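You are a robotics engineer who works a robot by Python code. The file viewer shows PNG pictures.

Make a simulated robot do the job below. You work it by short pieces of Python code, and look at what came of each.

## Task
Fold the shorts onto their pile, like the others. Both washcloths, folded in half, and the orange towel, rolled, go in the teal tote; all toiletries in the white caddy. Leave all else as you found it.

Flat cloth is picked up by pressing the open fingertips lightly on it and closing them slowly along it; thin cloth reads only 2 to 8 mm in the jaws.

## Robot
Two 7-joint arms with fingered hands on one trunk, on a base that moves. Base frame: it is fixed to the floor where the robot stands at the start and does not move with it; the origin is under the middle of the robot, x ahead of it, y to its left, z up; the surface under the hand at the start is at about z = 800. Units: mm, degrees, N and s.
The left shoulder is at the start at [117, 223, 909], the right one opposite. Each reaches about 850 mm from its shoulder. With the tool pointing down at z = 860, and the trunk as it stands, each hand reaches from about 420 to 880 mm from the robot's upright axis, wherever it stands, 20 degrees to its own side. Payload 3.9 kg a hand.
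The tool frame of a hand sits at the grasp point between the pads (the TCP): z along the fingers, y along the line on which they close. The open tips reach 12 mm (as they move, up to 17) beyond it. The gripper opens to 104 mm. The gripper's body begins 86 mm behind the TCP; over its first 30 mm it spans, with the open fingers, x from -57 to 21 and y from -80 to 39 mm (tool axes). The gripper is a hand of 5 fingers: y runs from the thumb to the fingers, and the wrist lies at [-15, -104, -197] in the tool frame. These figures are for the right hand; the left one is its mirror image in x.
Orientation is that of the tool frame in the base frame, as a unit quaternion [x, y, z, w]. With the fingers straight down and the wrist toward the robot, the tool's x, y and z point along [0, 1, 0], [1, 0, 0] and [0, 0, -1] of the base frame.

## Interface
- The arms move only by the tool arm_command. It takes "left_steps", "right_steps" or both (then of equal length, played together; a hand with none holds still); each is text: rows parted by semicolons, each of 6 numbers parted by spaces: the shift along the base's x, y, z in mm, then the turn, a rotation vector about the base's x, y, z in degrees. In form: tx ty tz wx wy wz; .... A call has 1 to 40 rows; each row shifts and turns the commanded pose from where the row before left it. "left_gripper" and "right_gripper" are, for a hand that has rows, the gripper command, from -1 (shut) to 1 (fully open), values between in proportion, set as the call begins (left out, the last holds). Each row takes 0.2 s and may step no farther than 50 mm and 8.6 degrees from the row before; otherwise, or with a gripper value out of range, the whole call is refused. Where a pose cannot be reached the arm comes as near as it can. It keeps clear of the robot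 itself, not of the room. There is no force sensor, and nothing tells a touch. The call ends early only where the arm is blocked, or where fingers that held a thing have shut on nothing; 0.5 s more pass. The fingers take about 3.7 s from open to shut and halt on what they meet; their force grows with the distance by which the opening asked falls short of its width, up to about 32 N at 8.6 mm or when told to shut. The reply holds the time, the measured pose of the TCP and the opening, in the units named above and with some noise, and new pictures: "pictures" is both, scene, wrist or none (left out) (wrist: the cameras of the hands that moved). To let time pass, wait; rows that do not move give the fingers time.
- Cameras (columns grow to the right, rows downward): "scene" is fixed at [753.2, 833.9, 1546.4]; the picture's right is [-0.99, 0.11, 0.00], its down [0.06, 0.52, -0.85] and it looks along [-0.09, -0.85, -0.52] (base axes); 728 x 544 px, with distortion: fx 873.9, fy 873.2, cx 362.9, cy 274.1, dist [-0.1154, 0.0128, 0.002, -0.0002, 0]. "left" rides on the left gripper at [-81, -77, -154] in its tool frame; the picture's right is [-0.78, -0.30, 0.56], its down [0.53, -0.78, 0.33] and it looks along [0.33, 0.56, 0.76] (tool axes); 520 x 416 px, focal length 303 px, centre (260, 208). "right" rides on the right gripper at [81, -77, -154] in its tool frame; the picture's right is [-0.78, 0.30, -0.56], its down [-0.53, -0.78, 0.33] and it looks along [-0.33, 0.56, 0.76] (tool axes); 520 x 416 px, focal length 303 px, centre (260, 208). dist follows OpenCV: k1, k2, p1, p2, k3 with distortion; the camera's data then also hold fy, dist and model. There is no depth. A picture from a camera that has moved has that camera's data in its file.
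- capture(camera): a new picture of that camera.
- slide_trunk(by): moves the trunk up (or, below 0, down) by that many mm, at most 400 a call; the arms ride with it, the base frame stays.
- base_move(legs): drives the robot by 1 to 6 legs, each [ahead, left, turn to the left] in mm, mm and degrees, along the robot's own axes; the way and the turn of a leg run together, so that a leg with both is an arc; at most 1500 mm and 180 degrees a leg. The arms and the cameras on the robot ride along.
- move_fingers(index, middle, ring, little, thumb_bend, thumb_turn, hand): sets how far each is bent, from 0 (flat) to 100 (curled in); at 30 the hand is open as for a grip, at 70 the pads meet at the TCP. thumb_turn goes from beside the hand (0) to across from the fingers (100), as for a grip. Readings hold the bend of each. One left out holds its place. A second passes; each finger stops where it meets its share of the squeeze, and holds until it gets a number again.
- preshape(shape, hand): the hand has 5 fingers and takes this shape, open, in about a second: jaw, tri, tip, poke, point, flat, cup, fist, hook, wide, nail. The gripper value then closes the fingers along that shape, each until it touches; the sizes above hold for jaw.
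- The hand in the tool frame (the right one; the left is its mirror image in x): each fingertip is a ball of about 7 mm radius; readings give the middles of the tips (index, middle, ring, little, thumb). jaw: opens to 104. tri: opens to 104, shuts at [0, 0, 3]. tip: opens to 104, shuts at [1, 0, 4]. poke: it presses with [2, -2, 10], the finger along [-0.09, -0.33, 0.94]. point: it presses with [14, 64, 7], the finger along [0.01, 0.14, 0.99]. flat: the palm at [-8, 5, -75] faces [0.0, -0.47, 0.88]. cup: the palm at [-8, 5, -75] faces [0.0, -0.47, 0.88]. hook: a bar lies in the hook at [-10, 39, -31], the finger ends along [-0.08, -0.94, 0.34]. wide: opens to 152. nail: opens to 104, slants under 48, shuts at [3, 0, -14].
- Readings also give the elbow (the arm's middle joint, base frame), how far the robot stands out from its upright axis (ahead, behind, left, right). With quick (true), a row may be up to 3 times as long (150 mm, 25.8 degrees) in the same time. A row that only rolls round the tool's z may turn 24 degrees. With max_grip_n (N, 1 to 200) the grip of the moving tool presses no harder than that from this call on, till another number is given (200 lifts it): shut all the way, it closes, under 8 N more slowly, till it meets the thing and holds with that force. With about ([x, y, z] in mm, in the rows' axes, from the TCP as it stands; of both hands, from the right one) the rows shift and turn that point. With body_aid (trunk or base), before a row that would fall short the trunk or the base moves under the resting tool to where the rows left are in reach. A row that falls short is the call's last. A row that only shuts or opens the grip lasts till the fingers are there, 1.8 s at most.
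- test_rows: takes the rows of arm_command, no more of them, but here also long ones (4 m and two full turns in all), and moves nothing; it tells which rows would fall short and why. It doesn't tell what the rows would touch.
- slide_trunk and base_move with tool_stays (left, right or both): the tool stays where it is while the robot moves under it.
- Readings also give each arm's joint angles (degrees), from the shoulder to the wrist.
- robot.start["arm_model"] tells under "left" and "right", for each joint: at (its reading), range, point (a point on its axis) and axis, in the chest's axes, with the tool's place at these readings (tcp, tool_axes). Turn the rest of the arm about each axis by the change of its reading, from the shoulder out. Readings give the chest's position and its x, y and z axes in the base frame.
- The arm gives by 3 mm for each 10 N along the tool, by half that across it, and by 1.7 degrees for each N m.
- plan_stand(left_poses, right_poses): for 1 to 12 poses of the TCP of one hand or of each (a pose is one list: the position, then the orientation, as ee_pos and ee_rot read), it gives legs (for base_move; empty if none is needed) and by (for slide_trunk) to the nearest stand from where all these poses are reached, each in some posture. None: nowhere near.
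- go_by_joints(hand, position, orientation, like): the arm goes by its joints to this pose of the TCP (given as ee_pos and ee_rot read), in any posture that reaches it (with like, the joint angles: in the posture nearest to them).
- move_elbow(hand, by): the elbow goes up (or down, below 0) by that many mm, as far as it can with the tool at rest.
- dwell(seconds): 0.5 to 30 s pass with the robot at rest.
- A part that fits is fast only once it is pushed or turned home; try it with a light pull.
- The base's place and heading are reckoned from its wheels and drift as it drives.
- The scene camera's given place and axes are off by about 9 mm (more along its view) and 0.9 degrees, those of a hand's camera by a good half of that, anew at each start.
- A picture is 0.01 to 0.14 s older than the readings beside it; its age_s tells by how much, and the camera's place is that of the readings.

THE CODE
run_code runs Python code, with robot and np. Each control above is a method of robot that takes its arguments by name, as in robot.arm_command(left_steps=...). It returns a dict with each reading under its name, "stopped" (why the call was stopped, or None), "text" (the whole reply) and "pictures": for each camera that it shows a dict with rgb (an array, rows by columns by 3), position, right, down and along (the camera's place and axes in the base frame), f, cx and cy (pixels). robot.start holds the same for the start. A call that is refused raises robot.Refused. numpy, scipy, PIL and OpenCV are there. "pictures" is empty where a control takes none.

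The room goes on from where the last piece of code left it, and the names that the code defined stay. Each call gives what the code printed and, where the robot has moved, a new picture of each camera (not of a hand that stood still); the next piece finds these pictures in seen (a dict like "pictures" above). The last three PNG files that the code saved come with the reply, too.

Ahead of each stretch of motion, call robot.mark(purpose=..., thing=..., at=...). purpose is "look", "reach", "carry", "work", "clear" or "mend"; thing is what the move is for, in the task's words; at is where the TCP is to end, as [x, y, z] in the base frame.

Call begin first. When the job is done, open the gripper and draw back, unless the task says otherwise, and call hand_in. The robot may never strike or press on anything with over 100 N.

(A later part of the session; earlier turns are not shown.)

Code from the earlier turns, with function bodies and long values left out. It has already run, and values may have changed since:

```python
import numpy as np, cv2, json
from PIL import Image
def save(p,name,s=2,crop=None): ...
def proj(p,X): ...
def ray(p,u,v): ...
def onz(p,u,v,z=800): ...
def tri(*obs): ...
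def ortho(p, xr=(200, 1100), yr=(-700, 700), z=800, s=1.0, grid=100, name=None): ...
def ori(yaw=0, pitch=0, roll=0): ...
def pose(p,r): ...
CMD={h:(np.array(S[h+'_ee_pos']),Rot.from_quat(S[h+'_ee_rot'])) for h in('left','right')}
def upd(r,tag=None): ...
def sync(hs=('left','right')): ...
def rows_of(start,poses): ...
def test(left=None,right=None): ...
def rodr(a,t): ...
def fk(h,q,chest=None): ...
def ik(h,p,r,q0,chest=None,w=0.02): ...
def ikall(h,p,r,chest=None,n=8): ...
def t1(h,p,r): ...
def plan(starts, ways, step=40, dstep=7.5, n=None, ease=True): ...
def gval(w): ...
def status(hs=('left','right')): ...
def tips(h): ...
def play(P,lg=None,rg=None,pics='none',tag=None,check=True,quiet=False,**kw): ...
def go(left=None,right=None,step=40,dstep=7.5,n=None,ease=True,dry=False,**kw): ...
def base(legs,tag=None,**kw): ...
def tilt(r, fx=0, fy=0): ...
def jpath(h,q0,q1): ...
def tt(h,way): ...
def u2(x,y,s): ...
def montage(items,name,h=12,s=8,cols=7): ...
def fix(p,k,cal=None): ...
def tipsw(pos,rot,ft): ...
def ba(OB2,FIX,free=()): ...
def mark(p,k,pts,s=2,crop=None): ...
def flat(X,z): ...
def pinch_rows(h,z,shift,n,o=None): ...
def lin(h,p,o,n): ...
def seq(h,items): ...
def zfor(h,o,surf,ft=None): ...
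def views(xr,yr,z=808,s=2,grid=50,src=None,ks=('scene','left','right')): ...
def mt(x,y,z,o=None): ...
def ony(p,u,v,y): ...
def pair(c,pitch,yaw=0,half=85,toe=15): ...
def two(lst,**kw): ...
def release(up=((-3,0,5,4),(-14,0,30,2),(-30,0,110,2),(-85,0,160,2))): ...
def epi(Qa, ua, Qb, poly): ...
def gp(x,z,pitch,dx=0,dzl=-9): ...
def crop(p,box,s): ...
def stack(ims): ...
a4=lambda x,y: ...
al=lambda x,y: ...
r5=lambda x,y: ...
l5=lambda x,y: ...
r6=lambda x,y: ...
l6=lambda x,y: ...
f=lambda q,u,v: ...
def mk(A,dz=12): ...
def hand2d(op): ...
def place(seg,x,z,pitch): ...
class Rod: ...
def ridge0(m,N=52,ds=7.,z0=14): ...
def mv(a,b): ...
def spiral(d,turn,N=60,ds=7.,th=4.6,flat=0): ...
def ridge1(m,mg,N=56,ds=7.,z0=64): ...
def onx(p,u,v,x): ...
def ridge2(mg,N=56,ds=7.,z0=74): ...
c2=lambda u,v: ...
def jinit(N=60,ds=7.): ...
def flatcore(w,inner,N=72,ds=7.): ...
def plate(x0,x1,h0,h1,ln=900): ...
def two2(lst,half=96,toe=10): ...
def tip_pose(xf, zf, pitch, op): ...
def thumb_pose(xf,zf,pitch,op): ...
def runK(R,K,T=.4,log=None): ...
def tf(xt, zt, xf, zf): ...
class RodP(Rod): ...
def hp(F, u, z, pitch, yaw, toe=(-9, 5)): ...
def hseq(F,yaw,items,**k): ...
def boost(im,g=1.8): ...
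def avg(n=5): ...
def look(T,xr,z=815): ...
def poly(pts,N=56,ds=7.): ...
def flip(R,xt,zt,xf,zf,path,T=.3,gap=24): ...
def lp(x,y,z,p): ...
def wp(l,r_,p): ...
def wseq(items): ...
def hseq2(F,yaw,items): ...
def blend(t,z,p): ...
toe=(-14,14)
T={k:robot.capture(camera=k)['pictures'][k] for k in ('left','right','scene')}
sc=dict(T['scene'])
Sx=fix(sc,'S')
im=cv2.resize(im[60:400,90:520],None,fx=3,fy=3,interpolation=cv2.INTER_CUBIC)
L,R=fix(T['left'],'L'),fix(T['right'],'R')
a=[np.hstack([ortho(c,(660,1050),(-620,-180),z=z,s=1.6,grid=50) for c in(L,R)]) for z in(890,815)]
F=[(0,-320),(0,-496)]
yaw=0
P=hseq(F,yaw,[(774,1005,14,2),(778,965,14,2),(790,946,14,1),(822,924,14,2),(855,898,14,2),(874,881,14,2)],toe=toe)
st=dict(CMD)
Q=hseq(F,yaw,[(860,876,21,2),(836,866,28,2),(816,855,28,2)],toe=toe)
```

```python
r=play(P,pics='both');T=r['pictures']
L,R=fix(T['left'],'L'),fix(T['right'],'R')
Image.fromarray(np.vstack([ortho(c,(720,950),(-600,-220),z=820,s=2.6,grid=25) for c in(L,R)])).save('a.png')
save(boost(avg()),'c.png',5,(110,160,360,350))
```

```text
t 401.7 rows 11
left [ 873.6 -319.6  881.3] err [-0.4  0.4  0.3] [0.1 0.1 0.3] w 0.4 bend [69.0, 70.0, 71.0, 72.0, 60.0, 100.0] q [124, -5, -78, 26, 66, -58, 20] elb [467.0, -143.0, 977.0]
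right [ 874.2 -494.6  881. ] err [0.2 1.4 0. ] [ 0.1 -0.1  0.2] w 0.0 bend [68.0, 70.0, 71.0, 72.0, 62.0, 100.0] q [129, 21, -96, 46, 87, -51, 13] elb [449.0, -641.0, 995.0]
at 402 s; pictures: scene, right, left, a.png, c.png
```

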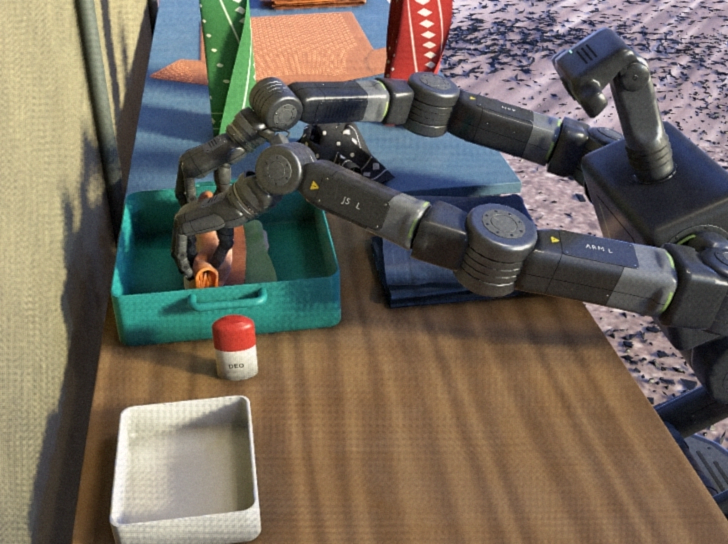

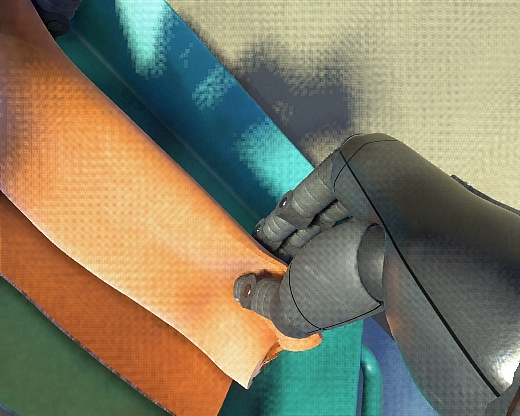

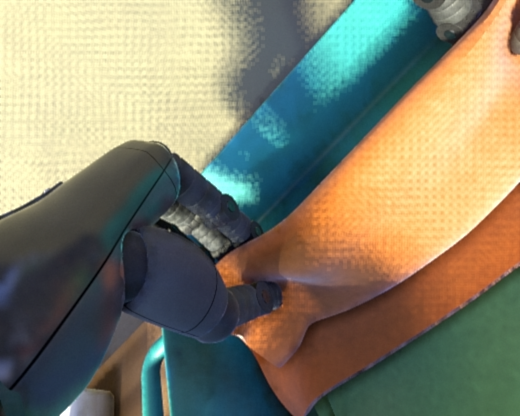

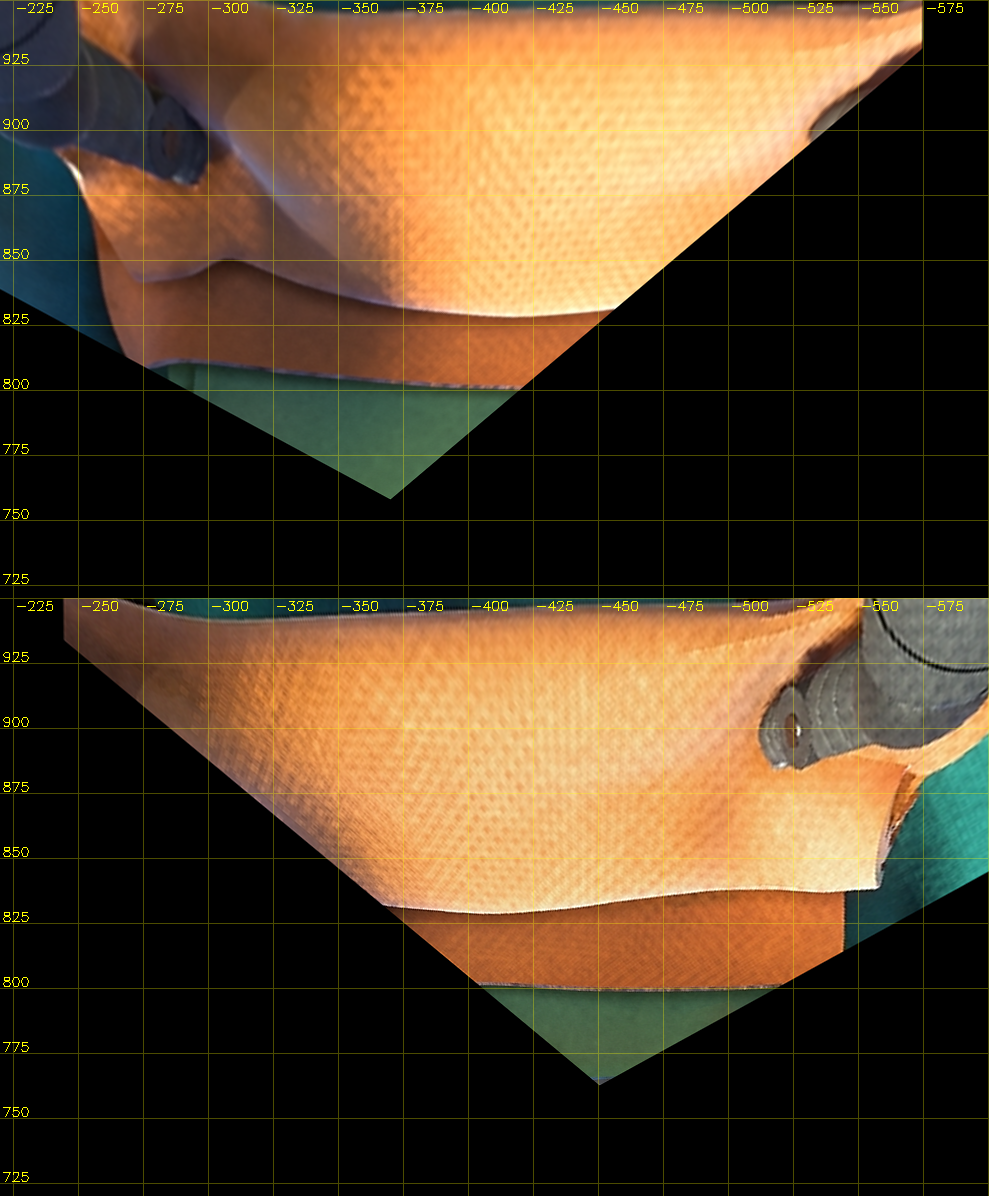

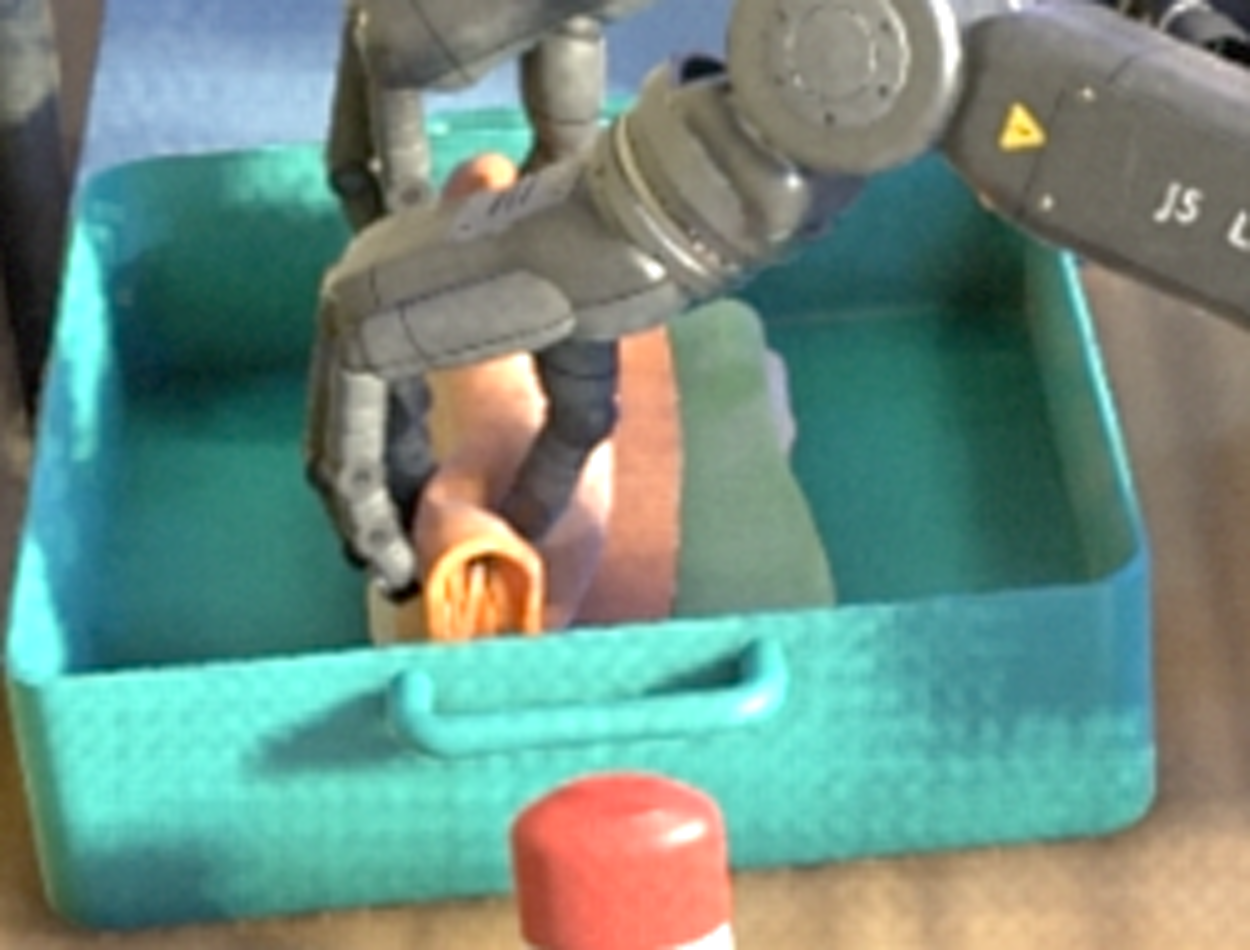

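```python
robot.mark(purpose='carry',thing='orange towel',at=[800,-320,856])
P=hseq(F,yaw,[(858,879,20,2),(830,871,27,2),(800,856,26,3)],toe=toe)
r=play(P,pics='both');T=r['pictures']
L,R=fix(T['left'],'L'),fix(T['right'],'R')
Image.fromarray(np.vstack([ortho(c,(700,930),(-600,-220),z=825,s=2.6,grid=25) for c in(L,R)])).save('a.png')
save(boost(avg()),'c.png',5,(110,160,360,350))
```

```text
t 403.7 rows 7
left [ 797.7 -319.4  858. ] err [-2.3  0.6  2. ] [ 0.1 -0.8  0.2] w 0.4 bend [69.0, 70.0, 71.0, 72.0, 60.0, 100.0] q [120, 17, -86, 79, 41, -63, 58] elb [466.0, -20.0, 951.0]
right [ 799.8 -494.   858.5] err [-0.2  2.   2.5] [ 0.  -0.6  0.1] w 0.0 bend [68.0, 70.0, 72.0, 72.0, 62.0, 100.0] q [132, 40, -105, 88, 55, -44, 53] elb [397.0, -738.0, 993.0]
at 404 s; pictures: scene, right, left, a.png, c.png
```

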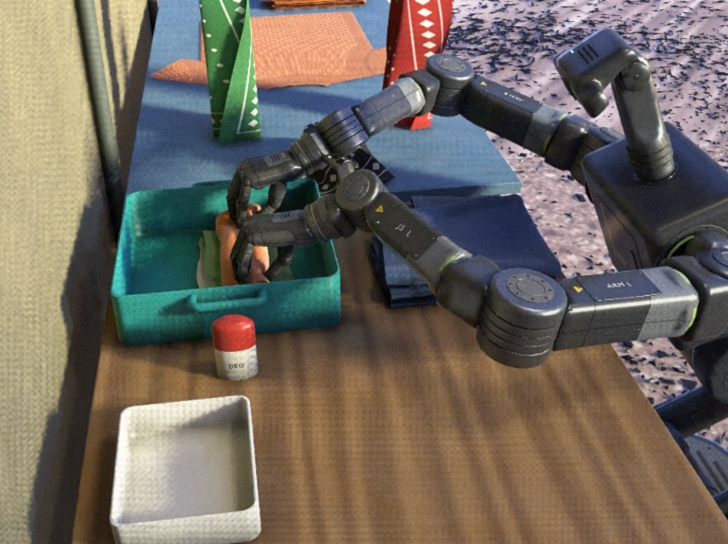

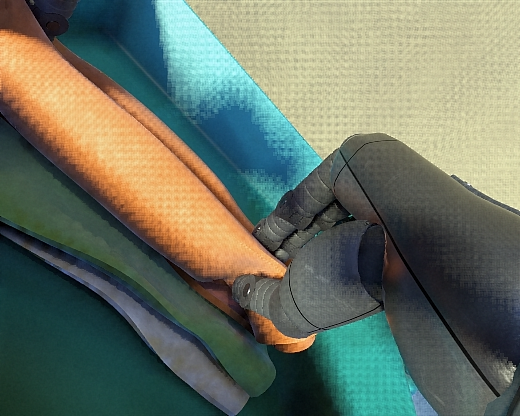

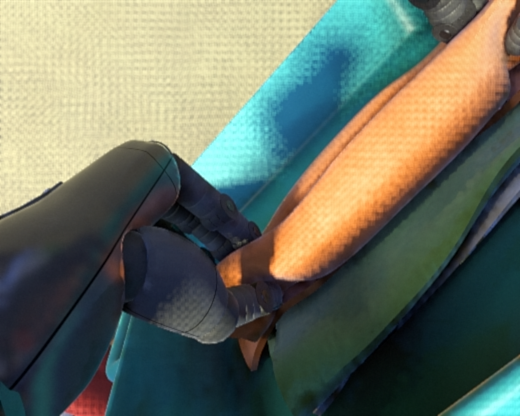

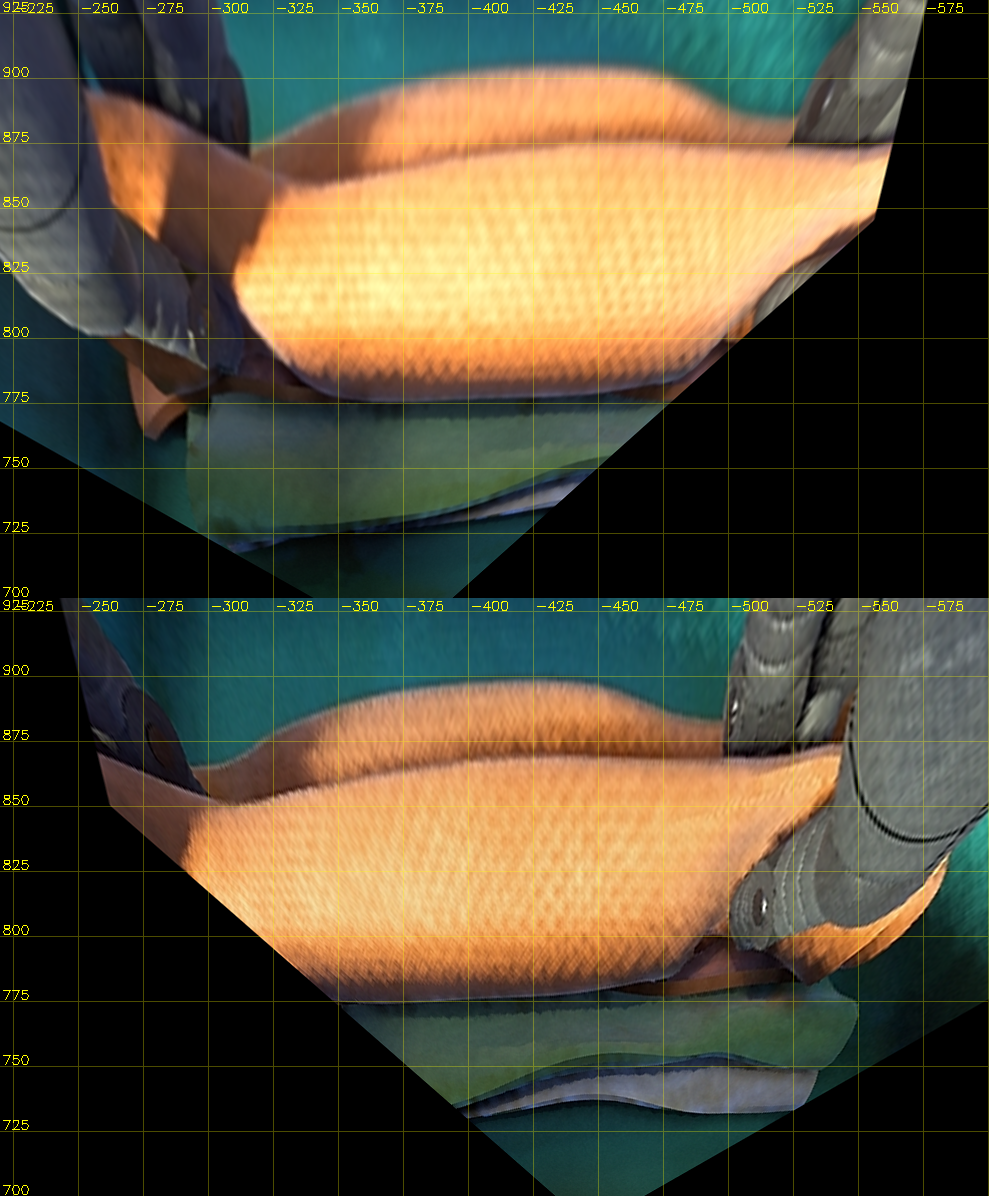

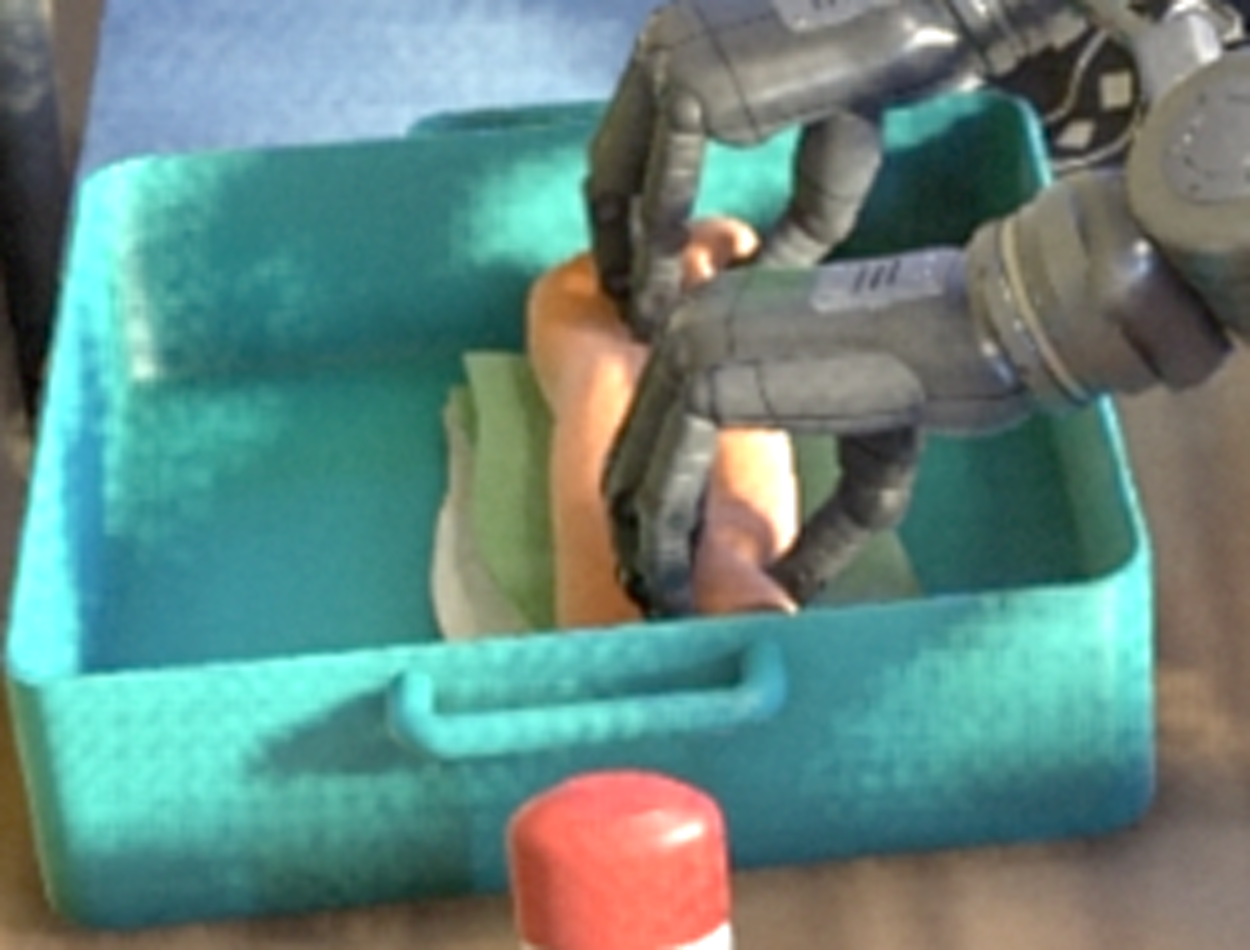

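```python
robot.mark(purpose='clear',thing='orange towel',at=[760,-320,985])
P=hseq(F,yaw,[(799,860,23,4),(794,862,17,3),(776,866,11,2),(770,892,6,2),(766,940,4,2),(750,990,2,2)],toe=toe)
r=play(P,lg=44,rg=44,pics='both');T=r['pictures']
L,R=fix(T['left'],'L'),fix(T['right'],'R')
Image.fromarray(np.vstack([ortho(c,(690,930),(-600,-220),z=835,s=2.6,grid=25) for c in(L,R)])).save('a.png')
save(boost(avg()),'c.png',5,(110,160,360,350))
```

```text
t 408.2 rows 15
left [ 749.  -319.2  991. ] err [-1.   0.8  1. ] [0.2 0.  0. ] w 43.6 bend [54.0, 53.0, 53.0, 53.0, 54.0, 100.0] q [136, 4, -75, 47, 76, -84, 30] elb [448.0, -92.0, 1045.0]
right [ 749.  -494.7  990.1] err [-1.   1.3  0.1] [-0.1 -0.1  0.1] w 44.8 bend [53.0, 53.0, 53.0, 53.0, 51.0, 100.0] q [146, 28, -98, 61, 98, -74, 20] elb [399.0, -677.0, 1071.0]
at 408 s; pictures: scene, right, left, a.png, c.png
```

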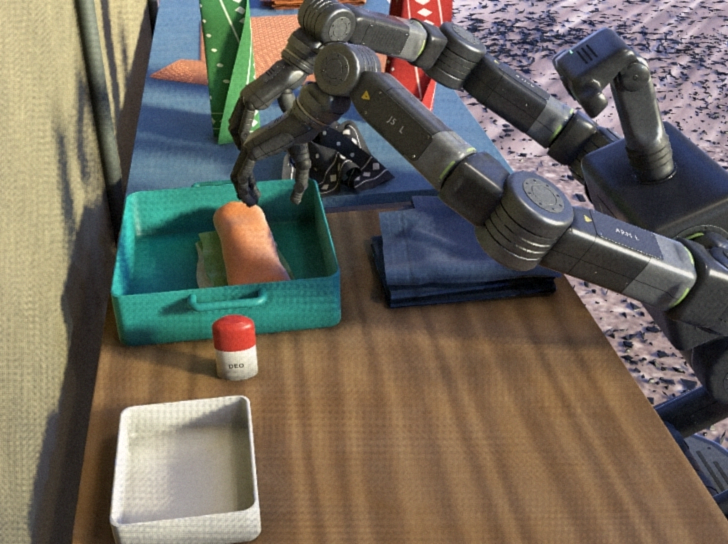

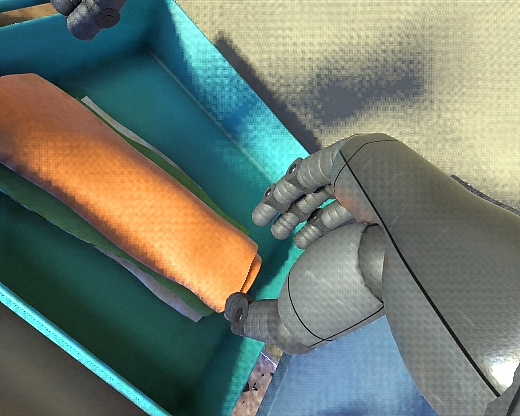

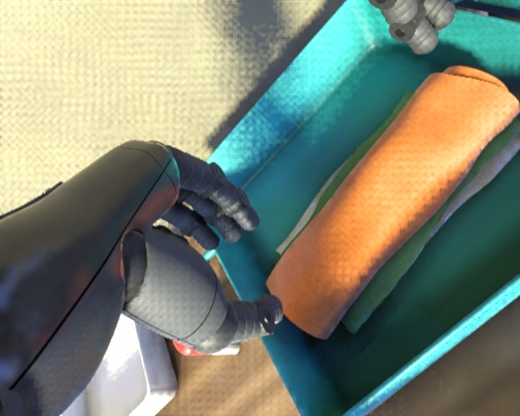

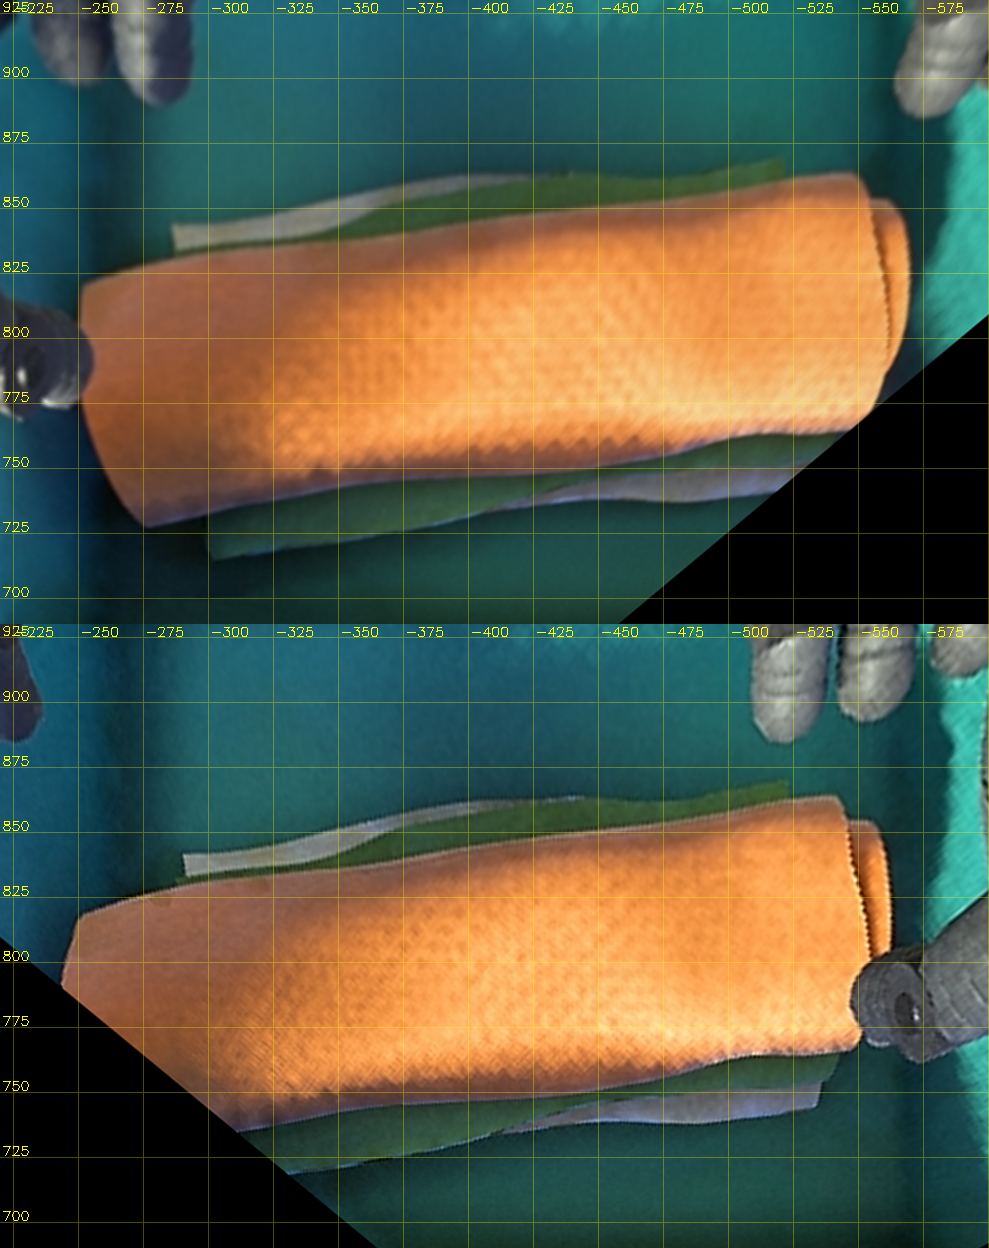

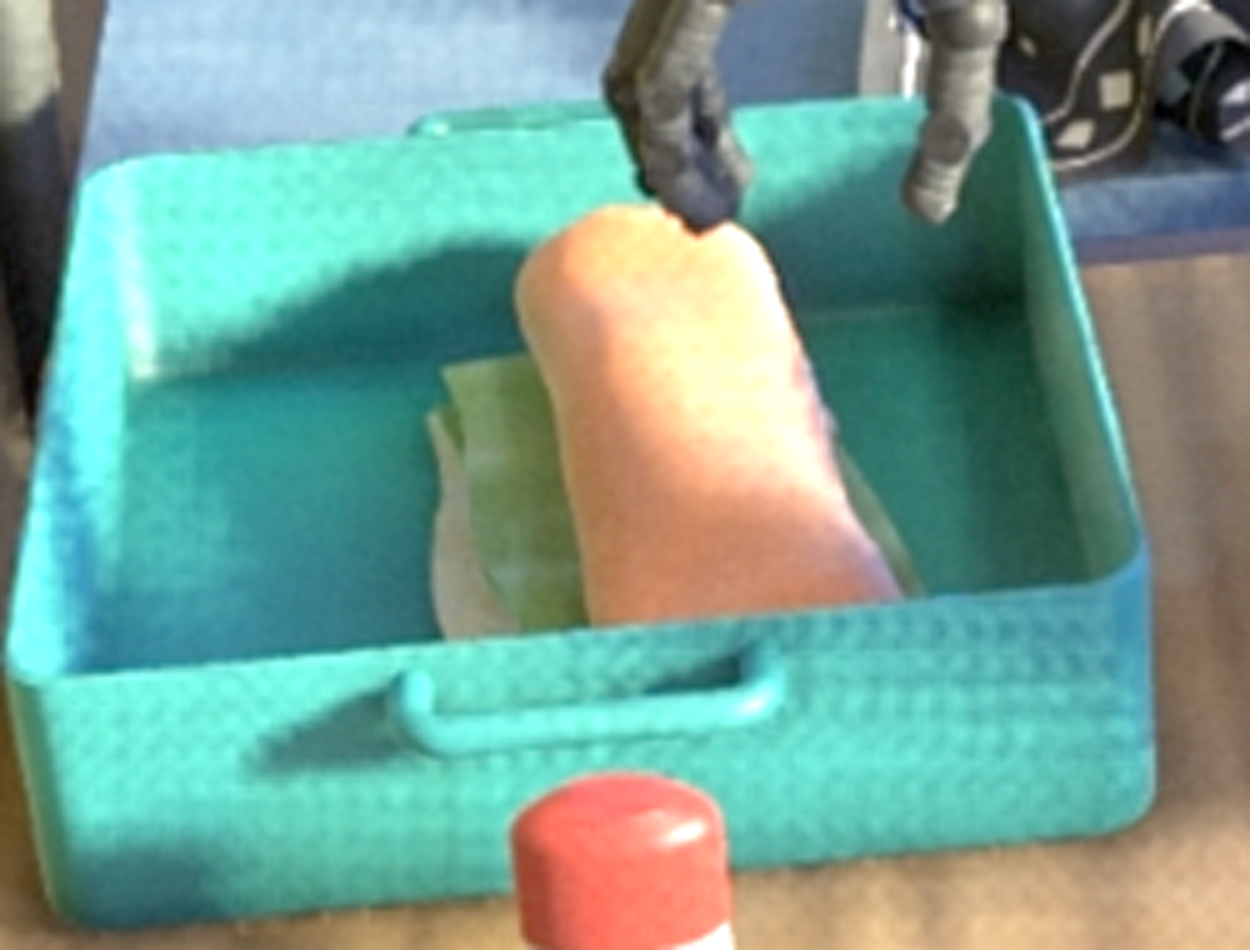

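```python
sc=dict(robot.capture(camera='scene')['pictures']['scene']);sc['rgb']=avg(8);Sx=fix(sc,'S')
save(sc['rgb'],'a.png',5,(95,300,295,544))
save(T['left'],'b.png',4,(40,270,300,416))
```

```text
at 408 s; pictures: a.png, b.png
```

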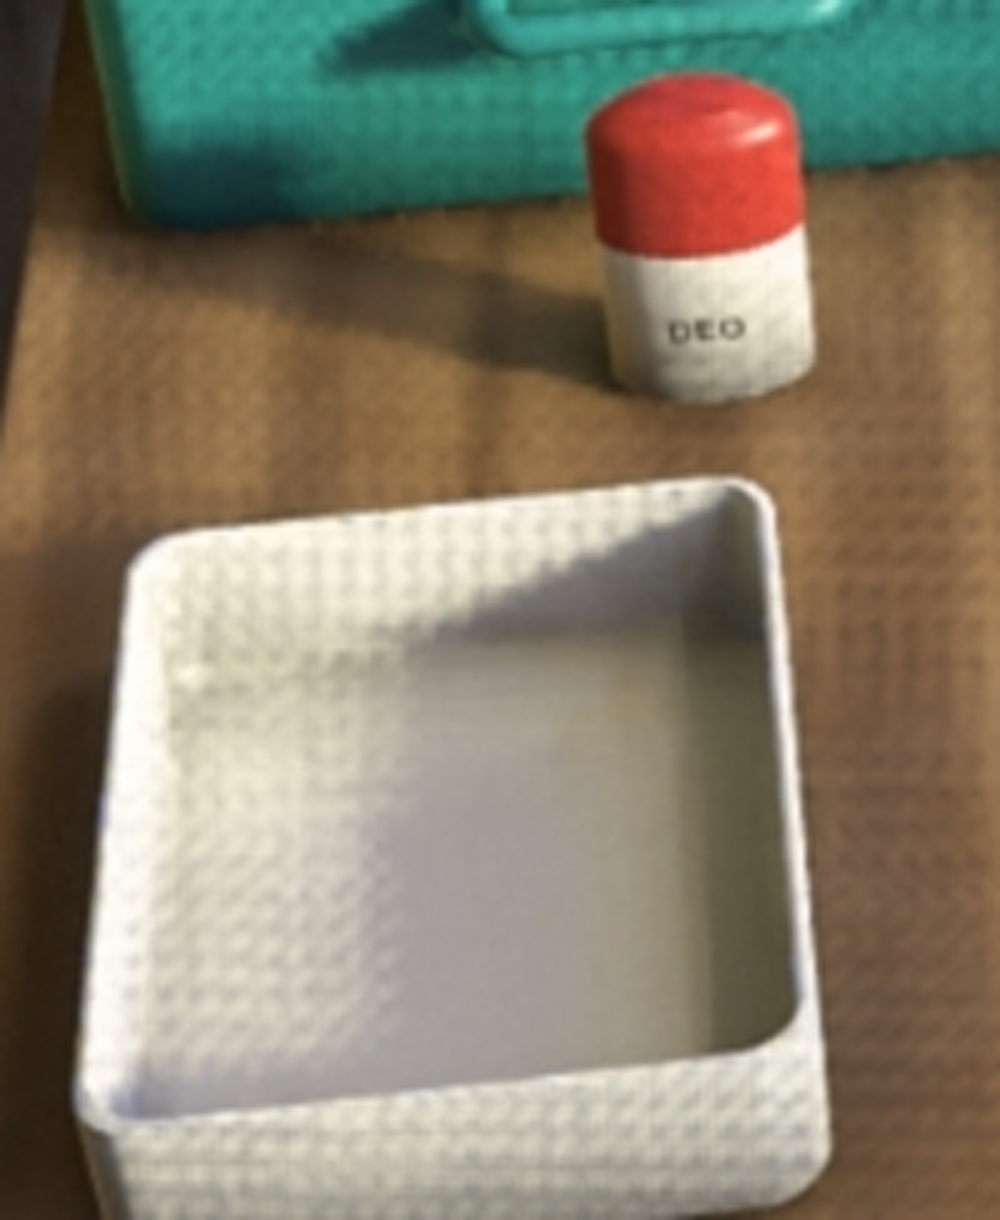

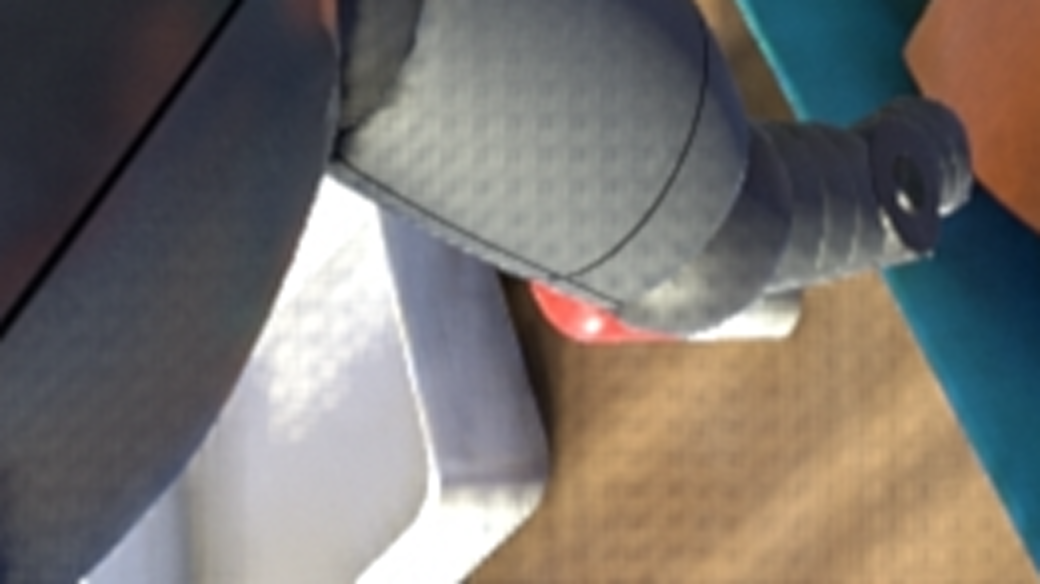

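```python
z5=lambda u,v:(95+u/5-.4,300+v/5-.4)
for nm,uv,z in[('deo front',(712,401),800),('deo far side',(611,372),801),('deo near side',(816,356),801),
  ('cad rim far-right',(137,535),853),('cad rim near-right',(766,472),853),('cad rim near-left',(812,1052),853),('cad rim far-left',(72,1136),853),('cad bottom near-left',(834,1205),800),
  ('floor far-right',(172,680),804),('floor near-right',(765,630),804)]:
    print(nm,onz(Sx,*z5(*uv),z).round(1))
print('deo top',ony(Sx,*z5(698,82),-122).round(1),'cap line',ony(Sx,*z5(702,258),-108).round(1))
L=fix(T['left'],'L');R=fix(T['right'],'R')
Image.fromarray(np.hstack([ortho(L,(740,1020),(-260,200),z=853,s=2,grid=25)])).save('a.png')
Image.fromarray(np.hstack([ortho(Sx,(740,1020),(-260,200),z=853,s=2,grid=25)])).save('b.png')
Image.fromarray(np.hstack([ortho(c,(640,1030),(-620,-180),z=890,s=1.2,grid=50) for c in(Sx,L,R)])).save('c.png')
```

```text
deo front [ 826.6 -113.5  800. ]
deo far side [ 854.7 -128.4  801. ]
deo near side [ 797.8 -129.   801. ]
cad rim far-right [963.3  -9.2 853. ]
cad rim near-right [807.5 -16.5 853. ]
cad rim near-left [797.8 179.4 853. ]
cad rim far-left [954.2 187.5 853. ]
cad bottom near-left [797.  175.5 800. ]
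floor far-right [962.4 -10.2 804. ]
floor near-right [811.7 -13.  804. ]
deo top [ 821.8 -122.   900.5] cap line [ 824.7 -108.   853.1]
at 408 s; pictures: a.png, b.png, c.png
```

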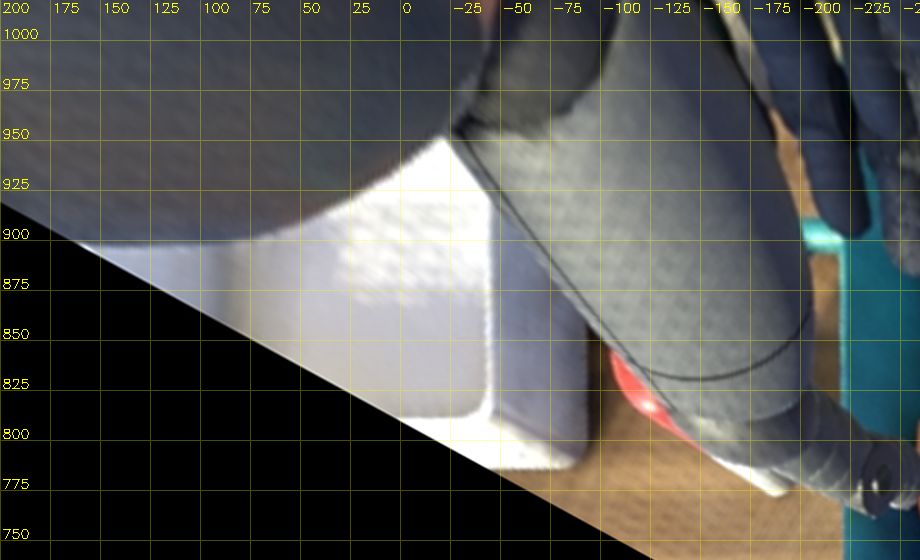

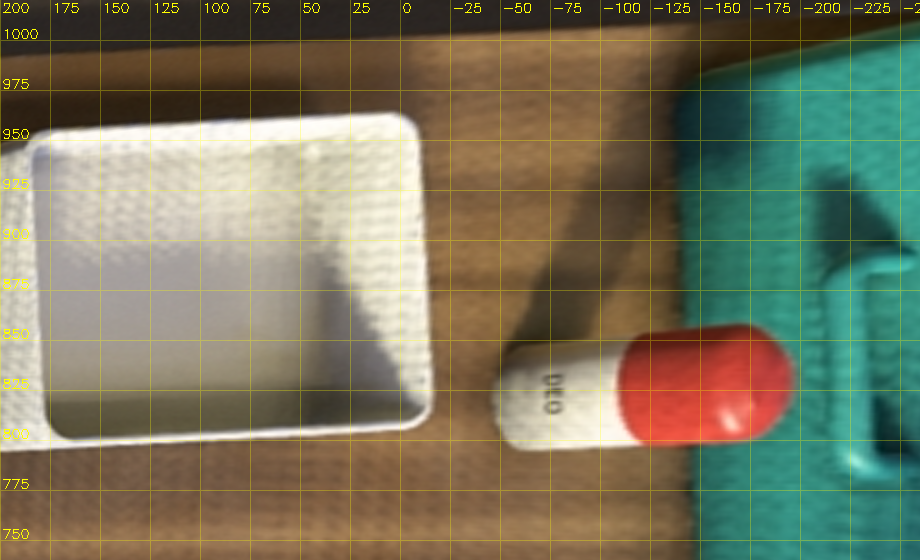

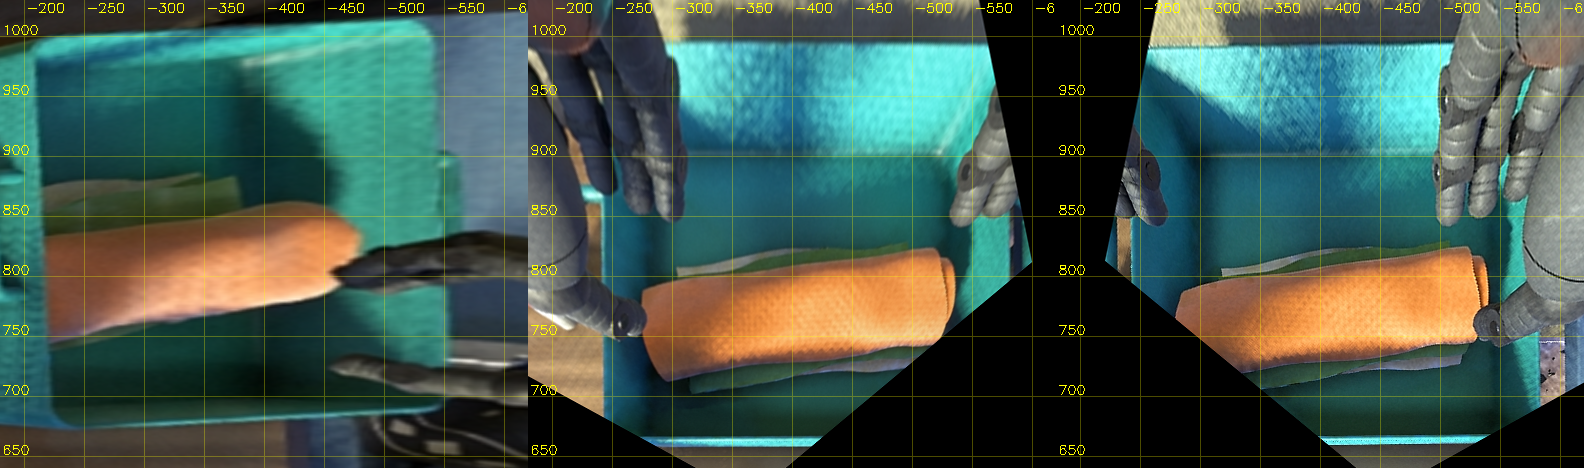

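```python
print('deo near foot',onz(L,237.5,354,800).round(1))
robot.mark(purpose='reach',thing='deodorant (toiletries)',at=[822,-161,874])
r=go(left=[((790,-215,975),ori(-5,6)),((818,-161,942),ori(0,8))],lg=82,step=36,pics='both');T=r['pictures']
L=fix(T['left'],'L')
Image.fromarray(np.vstack([ortho(L,(770,880),(-240,-80),z=z,s=5,grid=10) for z in(800,885)])).save('a.png')
save(T['left'],'b.png',2.4)
print(tips('left').round())
```

```text
deo near foot [ 793.9 -151.8  800. ]
t 410.7 rows 7
left [ 817.5 -161.   942.8] err [-0.5 -0.   0.8] [-0.1  0.1 -0.1] w 80.4 bend [39.0, 38.0, 38.0, 40.0, 39.0, 99.0] q [130, 21, -78, 55, 68, -76, 34] elb [448.0, 3.0, 1004.0]
[[ 865. -167.  945.]
 [ 866. -150.  945.]
 [ 867. -134.  949.]
 [ 863. -118.  962.]
 [ 770. -160.  933.]]
at 411 s; pictures: scene, left, a.png, b.png
```

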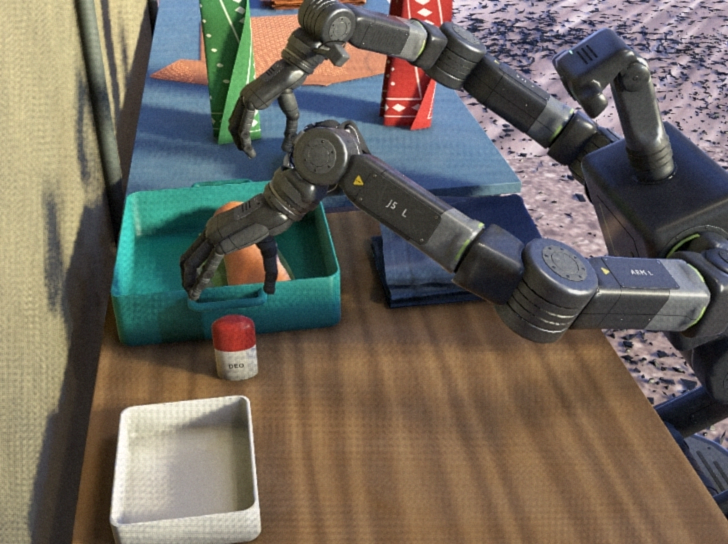

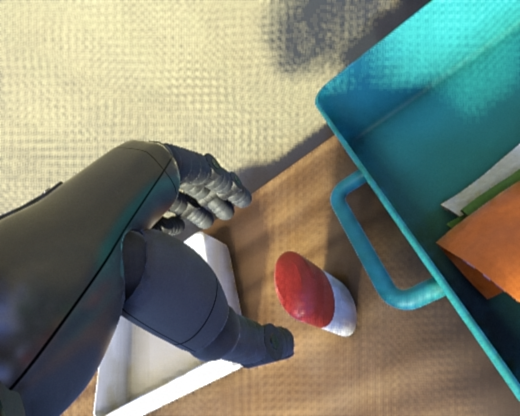

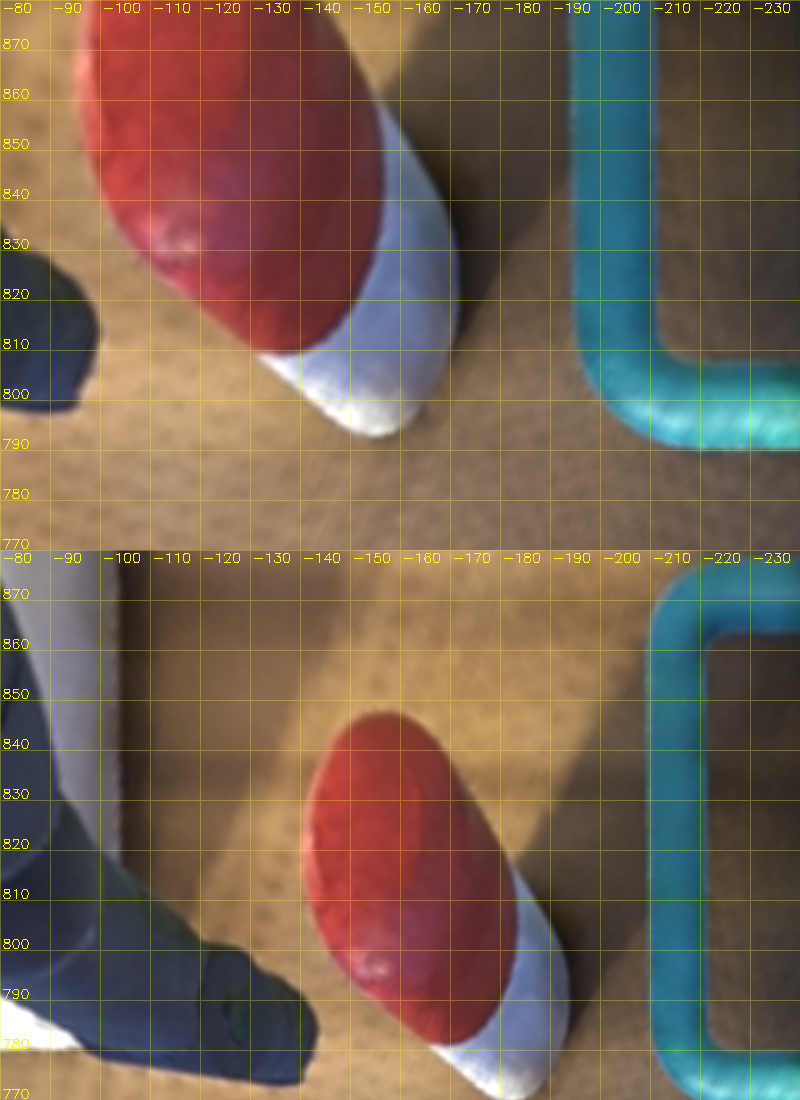

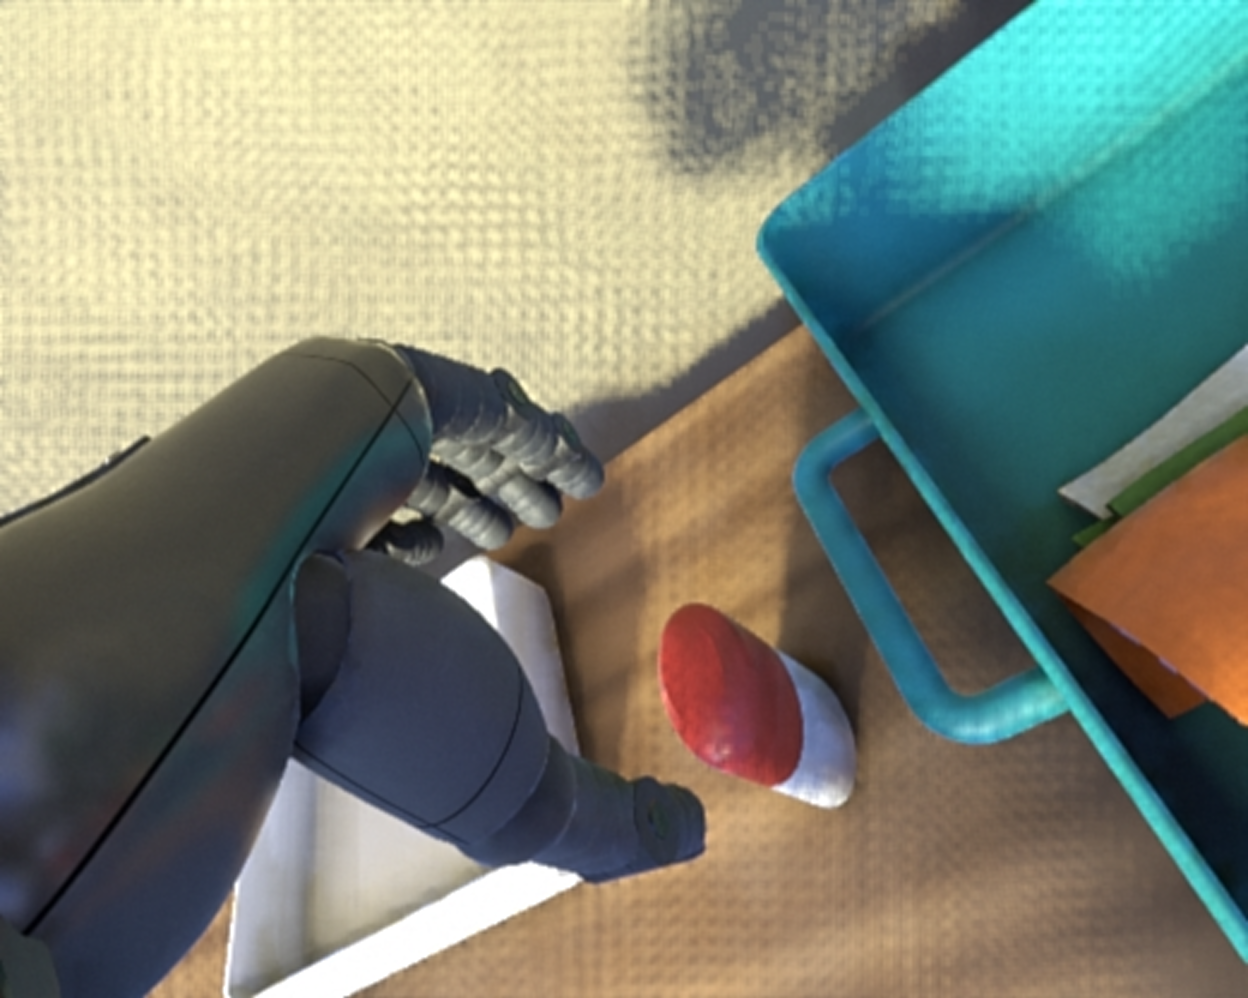

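```python
o=ori(-1,8)
r=go(left=[((820.5,-158.3,915),o),((820.5,-158.3,874),o)],lg=76,step=25)
r=play({'left':[CMD['left']]},lg=0,max_grip_n=12,pics='both');T=r['pictures']
print(tips('left').round())
save(T['left'],'b.png',2.4);save(boost(avg()),'c.png',6,(160,260,320,400))
```

```text
t 411.8 rows 4
left [ 819.3 -157.7  874.3] err [-1.2  0.6  0.3] [-0.   0.1 -0.1] w 77.2 bend [41.0, 40.0, 41.0, 42.0, 40.0, 99.0] q [123, 26, -81, 64, 65, -71, 39] elb [448.0, 28.0, 970.0]
t 413.9 rows 1
left [ 819.3 -158.1  874. ] err [-1.2  0.2  0. ] [-0.   0.1 -0.1] w 46.0 bend [53.0, 54.0, 59.0, 44.0, 52.0, 100.0] q [123, 25, -81, 63, 65, -71, 39] elb [448.0, 27.0, 970.0]
[[ 850. -166.  874.]
 [ 848. -148.  874.]
 [ 842. -131.  877.]
 [ 861. -116.  892.]
 [ 787. -158.  866.]]
at 414 s; pictures: scene, left, b.png, c.png
```

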